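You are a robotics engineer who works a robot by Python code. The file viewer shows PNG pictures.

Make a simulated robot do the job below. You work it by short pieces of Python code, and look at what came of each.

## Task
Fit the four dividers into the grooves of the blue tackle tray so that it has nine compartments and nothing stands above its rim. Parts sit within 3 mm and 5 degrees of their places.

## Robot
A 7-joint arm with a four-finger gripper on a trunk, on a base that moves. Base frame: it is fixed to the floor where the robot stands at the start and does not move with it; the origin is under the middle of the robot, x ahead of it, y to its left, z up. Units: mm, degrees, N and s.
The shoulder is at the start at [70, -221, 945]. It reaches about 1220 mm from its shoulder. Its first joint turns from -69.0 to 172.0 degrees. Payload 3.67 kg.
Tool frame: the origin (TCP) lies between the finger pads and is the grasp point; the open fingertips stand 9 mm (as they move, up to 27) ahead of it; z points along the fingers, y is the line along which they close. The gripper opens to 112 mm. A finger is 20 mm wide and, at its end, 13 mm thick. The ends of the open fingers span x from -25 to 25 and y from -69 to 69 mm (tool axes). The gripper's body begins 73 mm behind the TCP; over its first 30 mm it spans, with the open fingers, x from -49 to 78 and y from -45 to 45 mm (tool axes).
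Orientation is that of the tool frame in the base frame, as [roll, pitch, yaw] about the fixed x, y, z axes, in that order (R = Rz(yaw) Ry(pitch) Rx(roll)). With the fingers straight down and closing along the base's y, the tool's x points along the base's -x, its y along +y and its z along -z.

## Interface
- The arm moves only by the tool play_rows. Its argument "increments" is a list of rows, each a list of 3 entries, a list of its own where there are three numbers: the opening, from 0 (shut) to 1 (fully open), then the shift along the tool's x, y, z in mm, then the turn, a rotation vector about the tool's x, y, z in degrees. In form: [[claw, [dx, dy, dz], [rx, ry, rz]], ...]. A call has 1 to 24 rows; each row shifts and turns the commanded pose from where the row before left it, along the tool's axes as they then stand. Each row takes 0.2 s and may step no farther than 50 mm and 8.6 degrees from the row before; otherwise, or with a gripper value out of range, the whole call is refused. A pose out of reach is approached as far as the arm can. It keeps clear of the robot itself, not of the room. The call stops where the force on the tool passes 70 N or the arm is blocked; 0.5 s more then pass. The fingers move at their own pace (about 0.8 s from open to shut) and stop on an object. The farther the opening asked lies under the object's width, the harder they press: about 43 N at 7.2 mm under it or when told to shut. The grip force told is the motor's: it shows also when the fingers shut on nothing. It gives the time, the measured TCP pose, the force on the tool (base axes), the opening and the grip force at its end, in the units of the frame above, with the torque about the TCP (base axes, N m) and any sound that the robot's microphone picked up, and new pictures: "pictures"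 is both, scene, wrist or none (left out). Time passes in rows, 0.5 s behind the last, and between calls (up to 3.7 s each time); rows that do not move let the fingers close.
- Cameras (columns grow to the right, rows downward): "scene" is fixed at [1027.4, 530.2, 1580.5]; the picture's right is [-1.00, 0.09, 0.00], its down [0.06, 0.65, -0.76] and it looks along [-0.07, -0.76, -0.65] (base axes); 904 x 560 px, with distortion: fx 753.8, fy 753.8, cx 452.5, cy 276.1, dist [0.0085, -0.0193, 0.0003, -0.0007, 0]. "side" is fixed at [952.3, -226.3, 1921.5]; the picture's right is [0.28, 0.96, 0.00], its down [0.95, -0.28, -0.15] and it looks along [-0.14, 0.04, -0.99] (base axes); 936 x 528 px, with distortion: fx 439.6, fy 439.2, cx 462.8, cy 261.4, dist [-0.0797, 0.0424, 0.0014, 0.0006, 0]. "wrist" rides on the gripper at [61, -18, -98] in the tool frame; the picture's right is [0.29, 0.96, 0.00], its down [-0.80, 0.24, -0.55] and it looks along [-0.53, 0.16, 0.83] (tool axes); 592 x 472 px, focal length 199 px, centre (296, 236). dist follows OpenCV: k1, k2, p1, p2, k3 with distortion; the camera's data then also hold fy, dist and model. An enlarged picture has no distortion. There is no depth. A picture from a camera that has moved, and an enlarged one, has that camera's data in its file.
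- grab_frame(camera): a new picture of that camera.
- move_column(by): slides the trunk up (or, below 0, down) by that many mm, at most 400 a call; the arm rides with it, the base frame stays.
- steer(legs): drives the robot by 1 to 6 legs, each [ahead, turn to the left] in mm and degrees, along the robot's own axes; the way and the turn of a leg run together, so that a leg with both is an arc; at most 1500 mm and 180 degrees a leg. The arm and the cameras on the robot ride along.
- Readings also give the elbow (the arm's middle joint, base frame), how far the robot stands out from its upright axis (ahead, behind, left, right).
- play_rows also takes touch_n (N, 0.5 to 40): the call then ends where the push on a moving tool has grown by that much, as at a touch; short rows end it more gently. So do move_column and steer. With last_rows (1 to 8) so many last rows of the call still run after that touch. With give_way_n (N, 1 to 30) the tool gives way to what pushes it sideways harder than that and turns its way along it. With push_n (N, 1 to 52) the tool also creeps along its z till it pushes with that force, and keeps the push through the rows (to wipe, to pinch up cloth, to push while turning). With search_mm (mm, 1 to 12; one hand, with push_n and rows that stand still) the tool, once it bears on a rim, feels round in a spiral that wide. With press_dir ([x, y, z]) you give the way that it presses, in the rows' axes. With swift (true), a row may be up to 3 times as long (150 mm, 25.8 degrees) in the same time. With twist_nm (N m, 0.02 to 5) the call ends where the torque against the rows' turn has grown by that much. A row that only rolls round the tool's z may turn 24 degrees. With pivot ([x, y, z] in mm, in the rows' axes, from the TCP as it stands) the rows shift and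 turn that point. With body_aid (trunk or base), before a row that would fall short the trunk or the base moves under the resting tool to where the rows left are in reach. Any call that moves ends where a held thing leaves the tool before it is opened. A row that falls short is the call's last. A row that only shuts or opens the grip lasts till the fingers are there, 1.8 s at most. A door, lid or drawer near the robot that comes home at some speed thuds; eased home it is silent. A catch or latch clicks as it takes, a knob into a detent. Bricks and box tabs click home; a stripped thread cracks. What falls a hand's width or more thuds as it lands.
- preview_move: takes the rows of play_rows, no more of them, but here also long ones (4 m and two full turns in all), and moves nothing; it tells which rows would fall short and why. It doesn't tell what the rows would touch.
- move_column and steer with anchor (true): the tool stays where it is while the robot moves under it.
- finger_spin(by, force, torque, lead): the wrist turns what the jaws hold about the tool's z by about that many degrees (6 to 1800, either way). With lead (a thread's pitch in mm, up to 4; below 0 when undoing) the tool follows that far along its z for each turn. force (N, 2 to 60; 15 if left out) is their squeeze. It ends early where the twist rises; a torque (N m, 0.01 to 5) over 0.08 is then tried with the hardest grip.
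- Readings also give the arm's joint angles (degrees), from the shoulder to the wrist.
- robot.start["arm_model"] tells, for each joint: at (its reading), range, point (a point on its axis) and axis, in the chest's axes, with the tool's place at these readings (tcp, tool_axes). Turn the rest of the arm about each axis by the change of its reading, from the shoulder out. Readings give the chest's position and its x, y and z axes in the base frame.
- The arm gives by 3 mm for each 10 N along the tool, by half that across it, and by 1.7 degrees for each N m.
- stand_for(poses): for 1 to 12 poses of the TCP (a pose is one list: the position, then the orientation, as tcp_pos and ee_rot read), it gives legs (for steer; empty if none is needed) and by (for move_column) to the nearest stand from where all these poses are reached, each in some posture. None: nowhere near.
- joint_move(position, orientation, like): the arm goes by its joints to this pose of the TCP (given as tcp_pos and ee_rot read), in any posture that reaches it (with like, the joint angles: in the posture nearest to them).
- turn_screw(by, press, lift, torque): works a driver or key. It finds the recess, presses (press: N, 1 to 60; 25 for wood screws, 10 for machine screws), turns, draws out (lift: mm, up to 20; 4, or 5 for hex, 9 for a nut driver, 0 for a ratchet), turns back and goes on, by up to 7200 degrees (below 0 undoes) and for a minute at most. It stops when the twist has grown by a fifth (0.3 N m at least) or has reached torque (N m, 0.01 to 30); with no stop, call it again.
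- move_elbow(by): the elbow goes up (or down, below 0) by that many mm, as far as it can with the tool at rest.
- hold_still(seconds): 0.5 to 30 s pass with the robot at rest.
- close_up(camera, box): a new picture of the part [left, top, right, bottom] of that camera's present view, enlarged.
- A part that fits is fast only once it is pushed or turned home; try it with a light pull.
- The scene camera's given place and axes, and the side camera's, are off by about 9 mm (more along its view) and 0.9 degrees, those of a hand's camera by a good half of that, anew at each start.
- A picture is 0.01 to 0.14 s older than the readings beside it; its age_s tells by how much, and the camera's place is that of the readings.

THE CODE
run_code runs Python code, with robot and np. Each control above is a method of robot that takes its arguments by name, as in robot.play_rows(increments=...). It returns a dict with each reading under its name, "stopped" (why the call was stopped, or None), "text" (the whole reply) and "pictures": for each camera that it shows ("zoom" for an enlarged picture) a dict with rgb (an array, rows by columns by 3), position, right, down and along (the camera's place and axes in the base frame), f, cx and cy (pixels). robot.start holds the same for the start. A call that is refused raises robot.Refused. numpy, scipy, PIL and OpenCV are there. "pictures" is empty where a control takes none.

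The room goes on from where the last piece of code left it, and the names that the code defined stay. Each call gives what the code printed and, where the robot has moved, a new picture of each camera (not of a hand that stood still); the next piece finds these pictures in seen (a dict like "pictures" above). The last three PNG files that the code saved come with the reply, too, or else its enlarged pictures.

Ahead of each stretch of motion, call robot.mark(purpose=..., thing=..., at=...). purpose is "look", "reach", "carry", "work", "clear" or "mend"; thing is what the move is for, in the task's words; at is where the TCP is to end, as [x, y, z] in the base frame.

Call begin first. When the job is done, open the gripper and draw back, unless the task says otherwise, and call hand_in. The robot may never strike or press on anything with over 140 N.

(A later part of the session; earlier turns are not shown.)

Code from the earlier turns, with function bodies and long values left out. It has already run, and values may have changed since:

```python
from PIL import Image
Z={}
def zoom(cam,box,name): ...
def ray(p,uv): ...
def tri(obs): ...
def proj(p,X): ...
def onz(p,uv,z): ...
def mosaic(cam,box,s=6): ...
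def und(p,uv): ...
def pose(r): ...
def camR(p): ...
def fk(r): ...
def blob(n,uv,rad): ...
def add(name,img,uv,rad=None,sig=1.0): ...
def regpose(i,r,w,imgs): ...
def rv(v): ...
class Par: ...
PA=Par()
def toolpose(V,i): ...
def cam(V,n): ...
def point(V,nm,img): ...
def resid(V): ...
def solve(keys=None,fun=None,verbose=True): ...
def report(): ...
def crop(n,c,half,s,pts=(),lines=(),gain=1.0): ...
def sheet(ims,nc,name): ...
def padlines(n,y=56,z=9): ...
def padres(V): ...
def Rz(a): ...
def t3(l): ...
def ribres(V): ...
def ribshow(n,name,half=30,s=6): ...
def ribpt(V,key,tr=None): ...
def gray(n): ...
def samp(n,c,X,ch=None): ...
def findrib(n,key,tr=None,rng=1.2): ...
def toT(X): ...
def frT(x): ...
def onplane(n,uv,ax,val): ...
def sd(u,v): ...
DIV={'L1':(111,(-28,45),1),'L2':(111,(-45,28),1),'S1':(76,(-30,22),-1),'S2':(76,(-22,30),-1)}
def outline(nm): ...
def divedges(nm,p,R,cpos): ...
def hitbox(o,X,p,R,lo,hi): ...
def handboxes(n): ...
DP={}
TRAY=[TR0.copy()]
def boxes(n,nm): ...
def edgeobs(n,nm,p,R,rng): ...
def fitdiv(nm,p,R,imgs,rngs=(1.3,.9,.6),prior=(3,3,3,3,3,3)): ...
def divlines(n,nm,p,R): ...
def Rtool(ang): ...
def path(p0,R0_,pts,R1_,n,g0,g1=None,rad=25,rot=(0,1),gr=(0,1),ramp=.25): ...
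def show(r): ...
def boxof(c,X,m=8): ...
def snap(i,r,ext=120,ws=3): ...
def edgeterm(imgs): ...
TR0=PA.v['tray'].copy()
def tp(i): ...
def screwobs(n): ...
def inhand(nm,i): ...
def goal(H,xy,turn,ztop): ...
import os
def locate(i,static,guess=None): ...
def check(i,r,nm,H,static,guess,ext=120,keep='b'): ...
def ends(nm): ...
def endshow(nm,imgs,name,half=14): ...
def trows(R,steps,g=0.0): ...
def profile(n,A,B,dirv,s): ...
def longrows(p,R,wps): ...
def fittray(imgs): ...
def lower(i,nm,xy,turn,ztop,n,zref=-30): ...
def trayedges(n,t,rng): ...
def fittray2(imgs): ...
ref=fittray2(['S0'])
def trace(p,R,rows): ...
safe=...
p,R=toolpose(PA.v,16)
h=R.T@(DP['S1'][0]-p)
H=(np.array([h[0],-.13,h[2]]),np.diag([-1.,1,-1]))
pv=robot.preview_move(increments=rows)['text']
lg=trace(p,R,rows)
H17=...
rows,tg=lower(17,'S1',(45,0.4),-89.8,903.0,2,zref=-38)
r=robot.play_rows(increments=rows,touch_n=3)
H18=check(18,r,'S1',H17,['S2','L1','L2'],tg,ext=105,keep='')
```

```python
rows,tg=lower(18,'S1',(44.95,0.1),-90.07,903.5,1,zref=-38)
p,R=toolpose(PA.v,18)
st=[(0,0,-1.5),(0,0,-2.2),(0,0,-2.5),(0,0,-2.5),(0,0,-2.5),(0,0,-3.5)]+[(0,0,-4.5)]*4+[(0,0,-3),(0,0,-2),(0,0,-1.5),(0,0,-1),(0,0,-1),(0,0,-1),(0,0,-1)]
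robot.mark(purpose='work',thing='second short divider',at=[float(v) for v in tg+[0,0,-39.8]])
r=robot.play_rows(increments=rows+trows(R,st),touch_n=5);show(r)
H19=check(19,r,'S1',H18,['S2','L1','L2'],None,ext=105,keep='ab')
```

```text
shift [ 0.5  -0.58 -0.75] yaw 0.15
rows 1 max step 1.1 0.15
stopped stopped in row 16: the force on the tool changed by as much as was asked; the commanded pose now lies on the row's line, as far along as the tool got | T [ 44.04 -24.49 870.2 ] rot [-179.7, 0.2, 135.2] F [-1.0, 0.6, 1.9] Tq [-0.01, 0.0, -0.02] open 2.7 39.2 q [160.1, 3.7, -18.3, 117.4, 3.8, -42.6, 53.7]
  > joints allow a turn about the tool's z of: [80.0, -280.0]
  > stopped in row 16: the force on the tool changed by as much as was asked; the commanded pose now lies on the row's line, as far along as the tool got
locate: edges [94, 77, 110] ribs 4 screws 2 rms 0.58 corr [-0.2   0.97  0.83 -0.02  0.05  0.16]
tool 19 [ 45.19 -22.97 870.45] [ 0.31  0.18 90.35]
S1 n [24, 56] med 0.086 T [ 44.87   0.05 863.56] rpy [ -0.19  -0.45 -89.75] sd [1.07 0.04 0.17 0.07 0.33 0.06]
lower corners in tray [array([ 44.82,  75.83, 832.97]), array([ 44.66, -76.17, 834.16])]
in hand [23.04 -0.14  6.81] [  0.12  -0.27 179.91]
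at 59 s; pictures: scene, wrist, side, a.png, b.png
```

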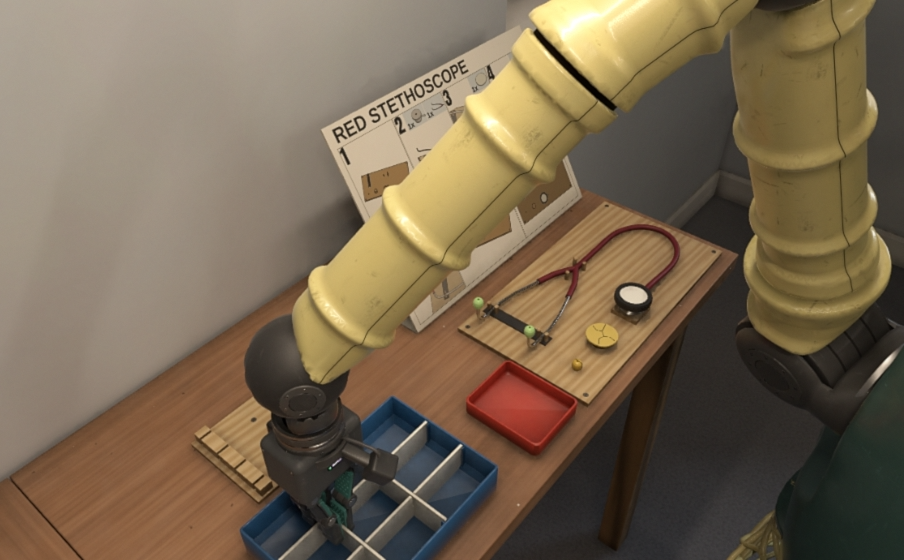

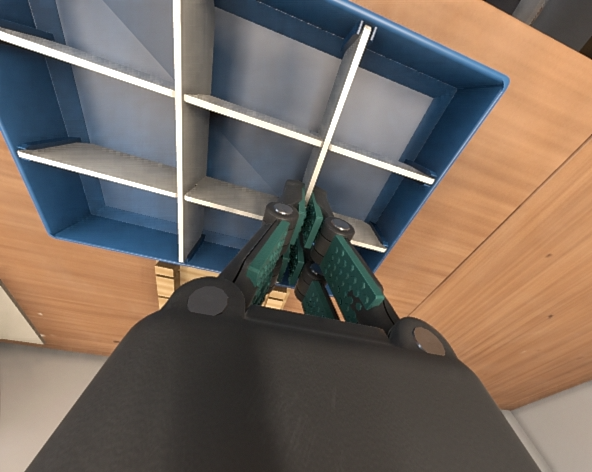

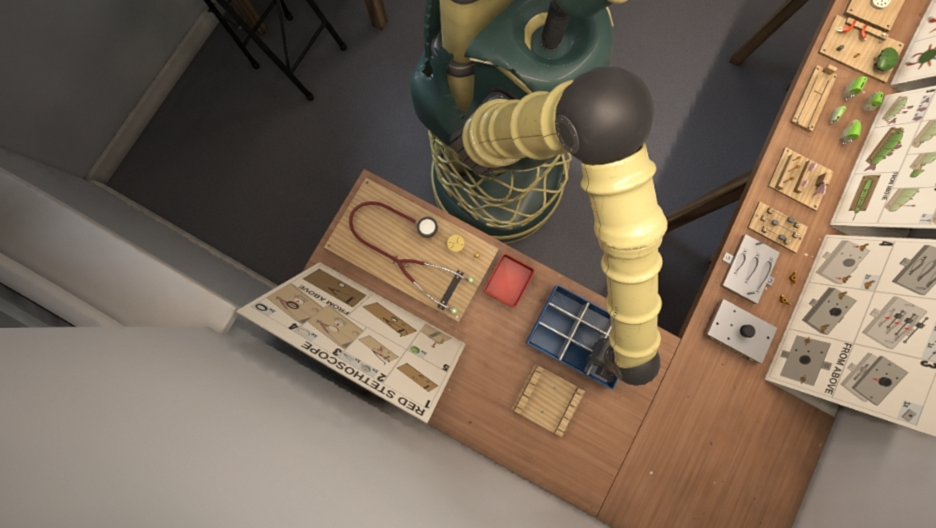

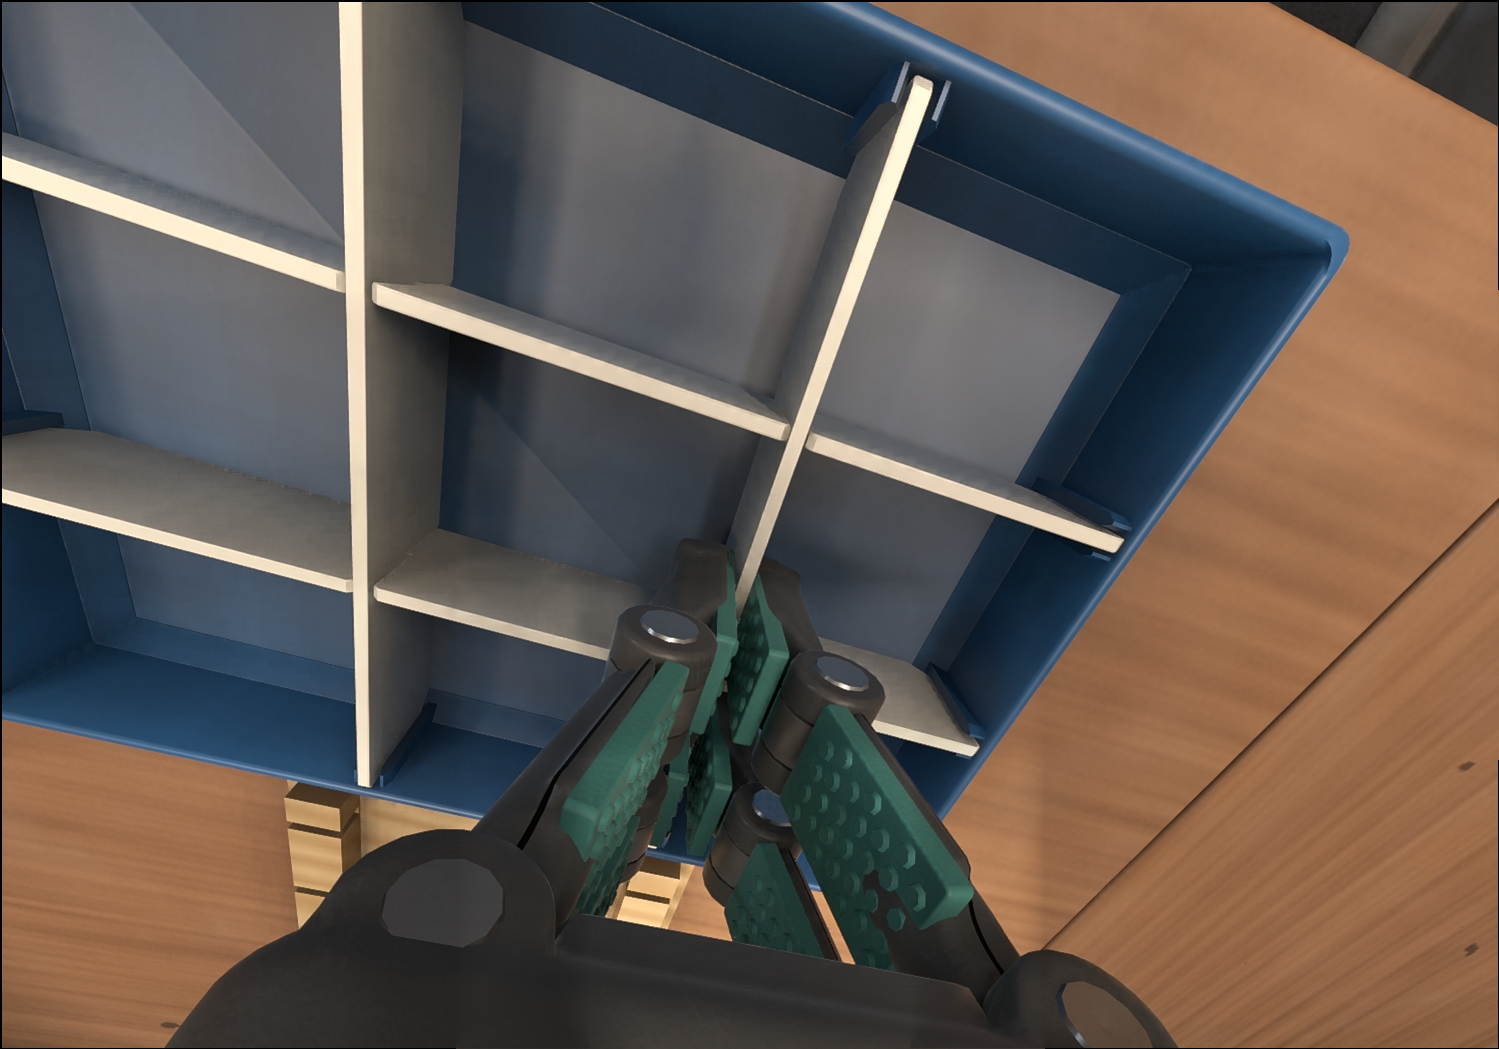

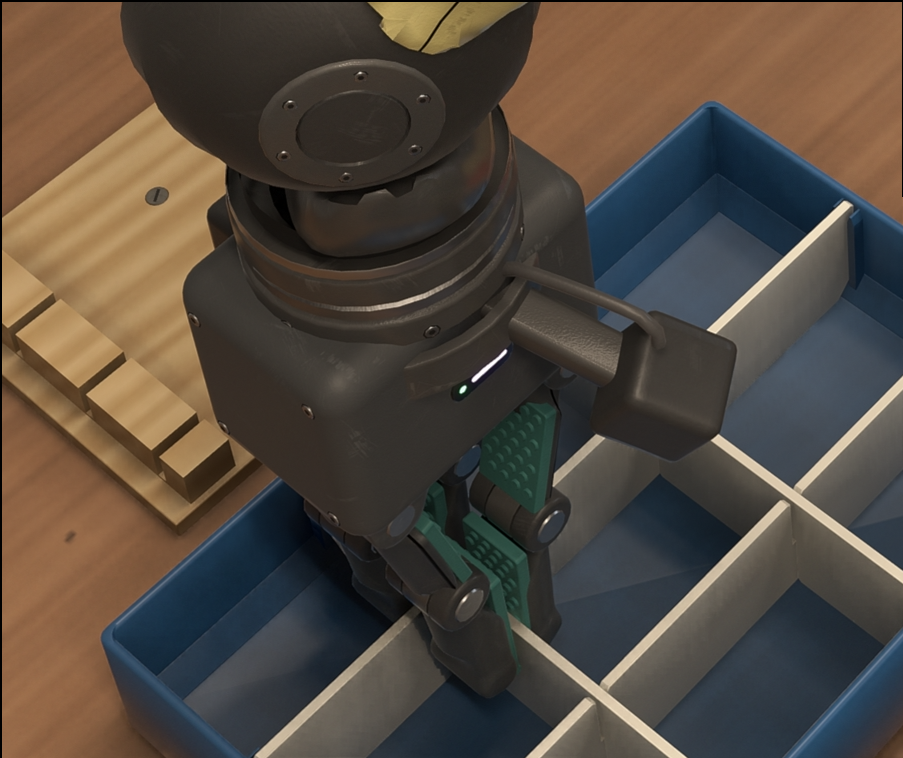

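```python
p,R=toolpose(PA.v,19);tg=frT([70,-23,1030])
rows=path(p,R,[np.r_[p[:2],945],tg],R,10,0.16,1.0,rad=30,gr=(.5,1),ramp=.35)
robot.mark(purpose='clear',thing='second short divider',at=[float(v) for v in tg])
r=robot.play_rows(increments=[[0.16,[0,0,0],[0,0,0]]]+rows);show(r)
Z['W20']=mosaic('wrist',[90,0,420,280],4);Z['S20']=mosaic('scene',[180,230,505,560],5);Z['T20']=mosaic('side',[515,275,660,400],6)
regpose(20,r,Z['W20'],['W20','S20','T20']);PA.add(('p',20),np.zeros(6),[.5,.5,.5,.05,.05,.05])
DP['S1']=(frT([45,-.3,863.7]),Rz(TRAY[0][2]-90));TRAY[0]=TR0+fittray2(['S20'])-ref
for nm in DP: DP[nm]=fitdiv(nm,*DP[nm],['S20','T20'])
locate(20,list(DP),tg);t=TRAY[0]
for nm in DP:
    DP[nm]=fitdiv(nm,*DP[nm],['S20','T20','W20']);print('   top corners',[(DP[nm][0]+DP[nm][1]@np.array([s*DIV[nm][0],0,0])-[t[0],t[1],0])@Rz(t[2]) for s in (-1,1)])
Image.fromarray(Z['W20']['rgb']).save('a.png');Image.fromarray(Z['S20']['rgb'][780:,250:]).save('b.png');Image.fromarray(Z['T20']['rgb']).save('c.png')
```

```text
rows 10 max step 25.0 0.0
stopped None | T [  69.85  -24.42 1030.8 ] rot [-179.7, 0.1, 135.7] F [0.6, 0.5, 1.1] Tq [0.0, 0.02, 0.0] open 112.1 0.1 q [167.5, 0.7, -18.5, 105.9, 3.5, -62.2, 54.6]
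  > joints allow a turn about the tool's z of: [70.0, -230.0]
tray 66 shift [ 0.21 -0.71] 0.126 med 0.02
L1 n [156, 110] med 0.078 T [  0.36 -22.64 863.91] rpy [-0.06  0.02  0.09] sd [0.05 0.02 0.04 0.04 0.04 0.02]
S1 n [73, 116] med 0.083 T [ 44.83  -1.05 863.68] rpy [  0.12   0.03 -89.81] sd [0.12 0.02 0.05 0.05 0.07 0.02]
L2 n [128, 119] med 0.081 T [  0.29  29.21 864.04] rpy [   0.01    0.02 -179.81] sd [0.05 0.02 0.05 0.05 0.05 0.02]
S2 n [105, 111] med 0.077 T [-28.12  -1.2  863.72] rpy [-0.03 -0.06 90.12] sd [0.15 0.02 0.04 0.04 0.05 0.02]
locate: edges [160, 110, 164, 114] ribs 10 screws 2 rms 0.46 corr [ 0.11  0.39  1.1   0.12 -0.04 -0.03]
tool 20 [  69.87  -24.14 1031.24] [ 0.18  0.   90.64]
L1 n [156, 110, 159] med 0.075 T [  0.36 -22.62 863.92] rpy [-0.12  0.01  0.1 ] sd [0.04 0.02 0.04 0.03 0.04 0.01]
   top corners [array([-110.87,  -21.88,  863.93]), array([111.13, -22.06, 863.9 ])]
S1 n [73, 118, 110] med 0.126 T [ 44.88  -1.23 863.74] rpy [ -0.23   0.13 -89.79] sd [0.08 0.01 0.05 0.05 0.07 0.02]
   top corners [array([ 44.62,  75.3 , 863.91]), array([ 44.79, -76.7 , 863.56])]
L2 n [128, 118, 159] med 0.089 T [  0.2   29.19 863.98] rpy [   0.13    0.01 -179.83] sd [0.05 0.01 0.05 0.03 0.05 0.01]
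   top corners [array([111.11,  29.9 , 864.01]), array([-110.89,   29.78,  863.96])]
S2 n [103, 112, 114] med 0.082 T [-28.09  -1.19 863.68] rpy [ 0.03 -0.05 90.11] sd [0.14 0.01 0.04 0.03 0.05 0.02]
   top corners [array([-28.32, -76.47, 863.61]), array([-28.22,  75.53, 863.75])]
at 62 s; pictures: scene, wrist, side, a.png, b.png, c.png
```

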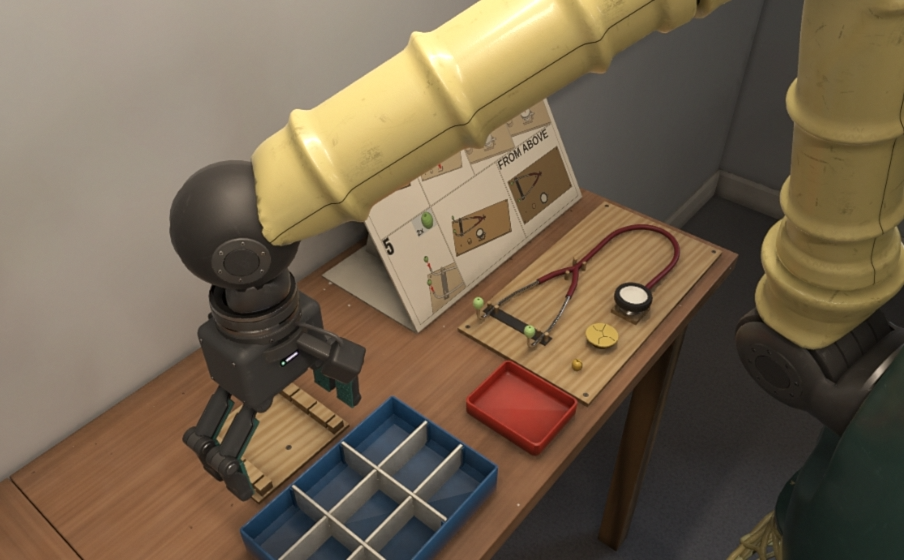

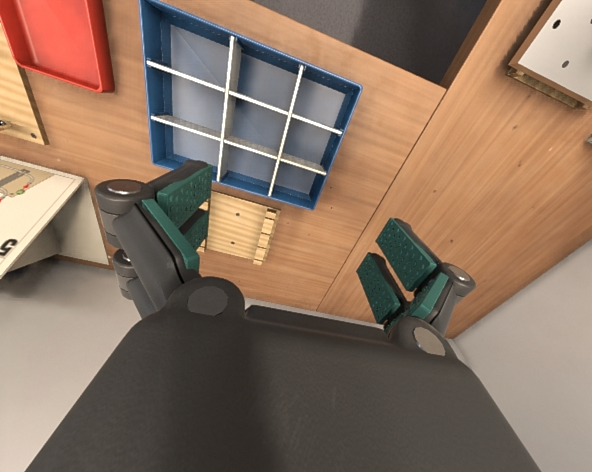

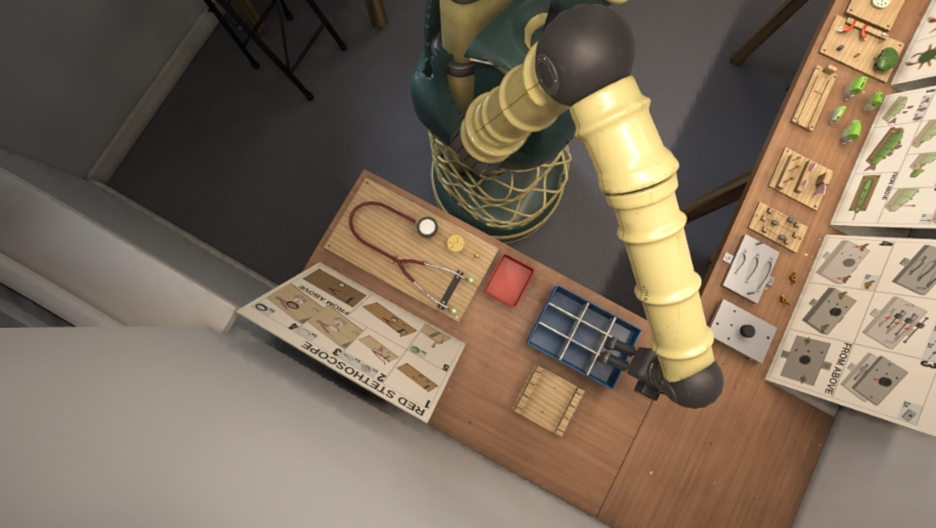

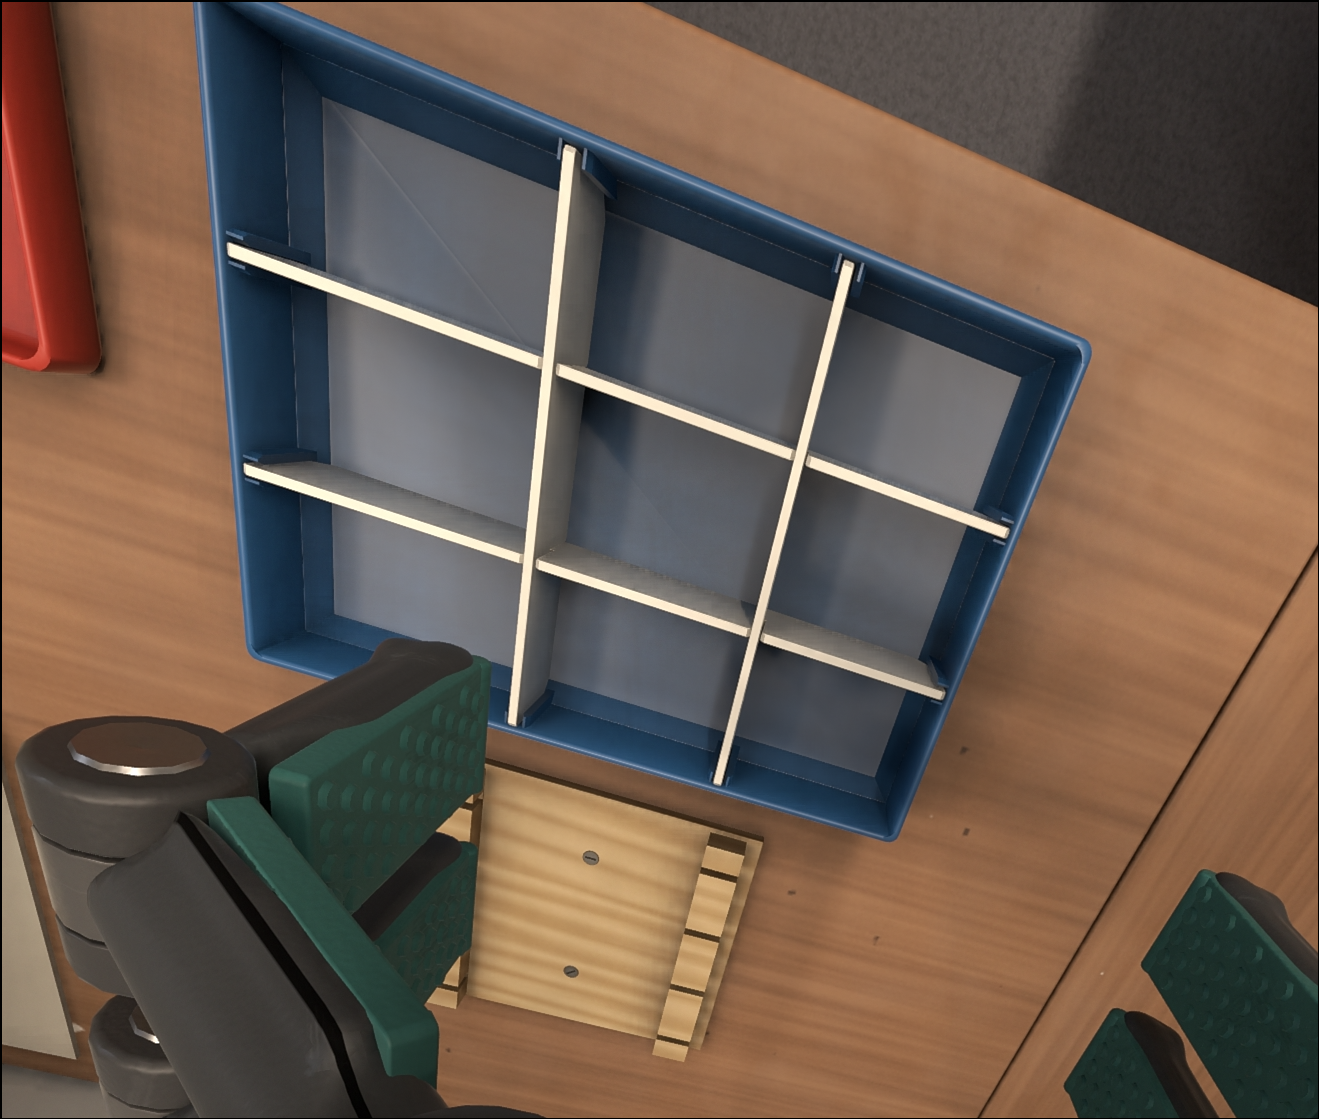

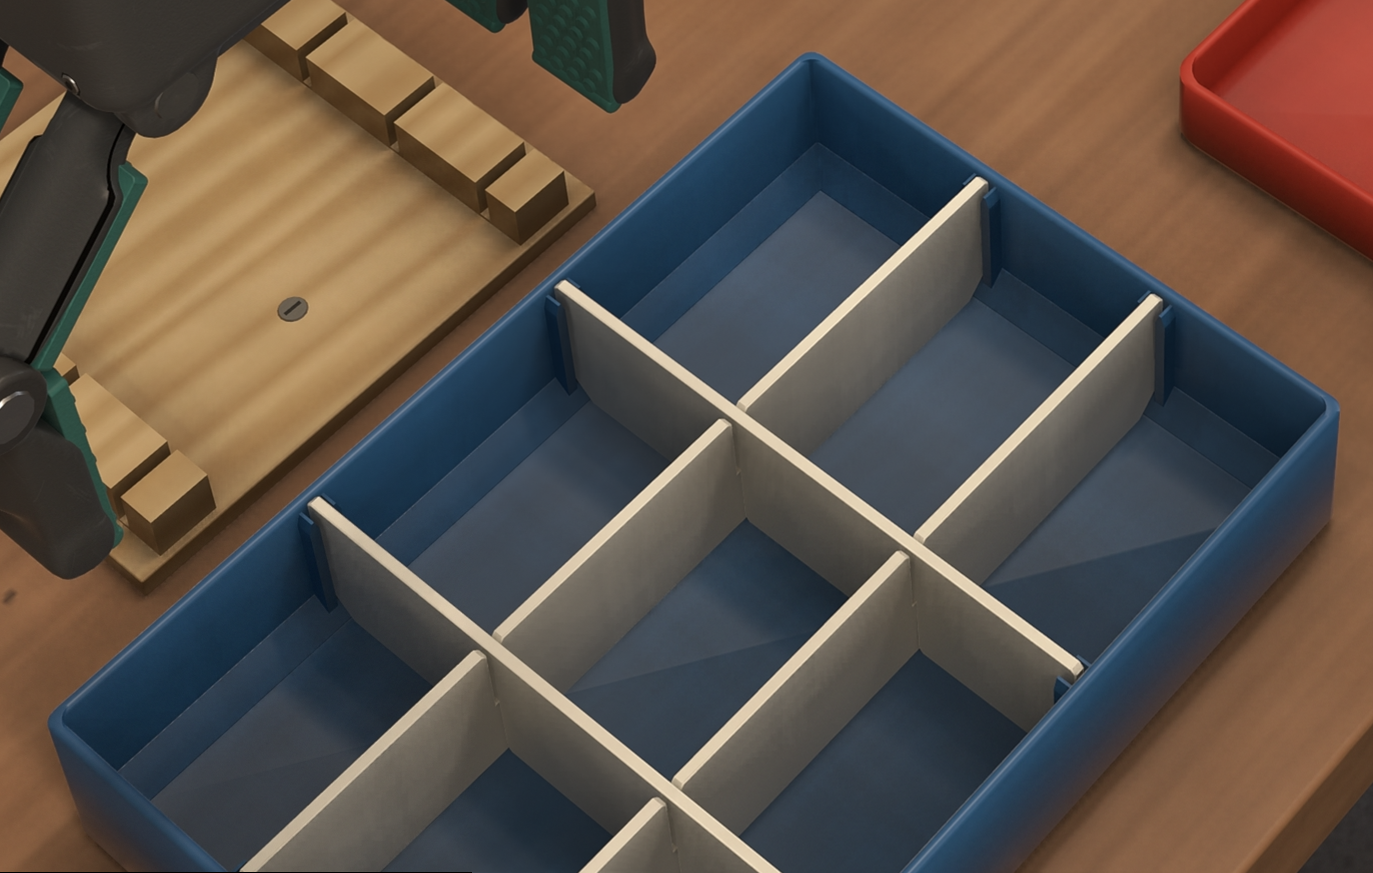

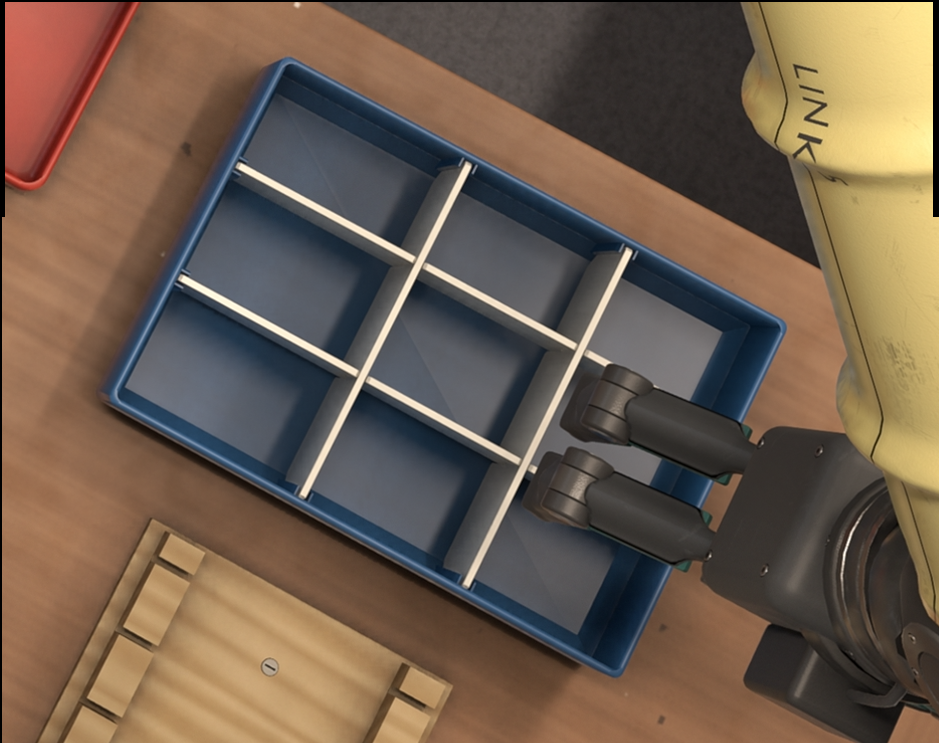

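Request:
hand_in()

```text
Handed in.
```

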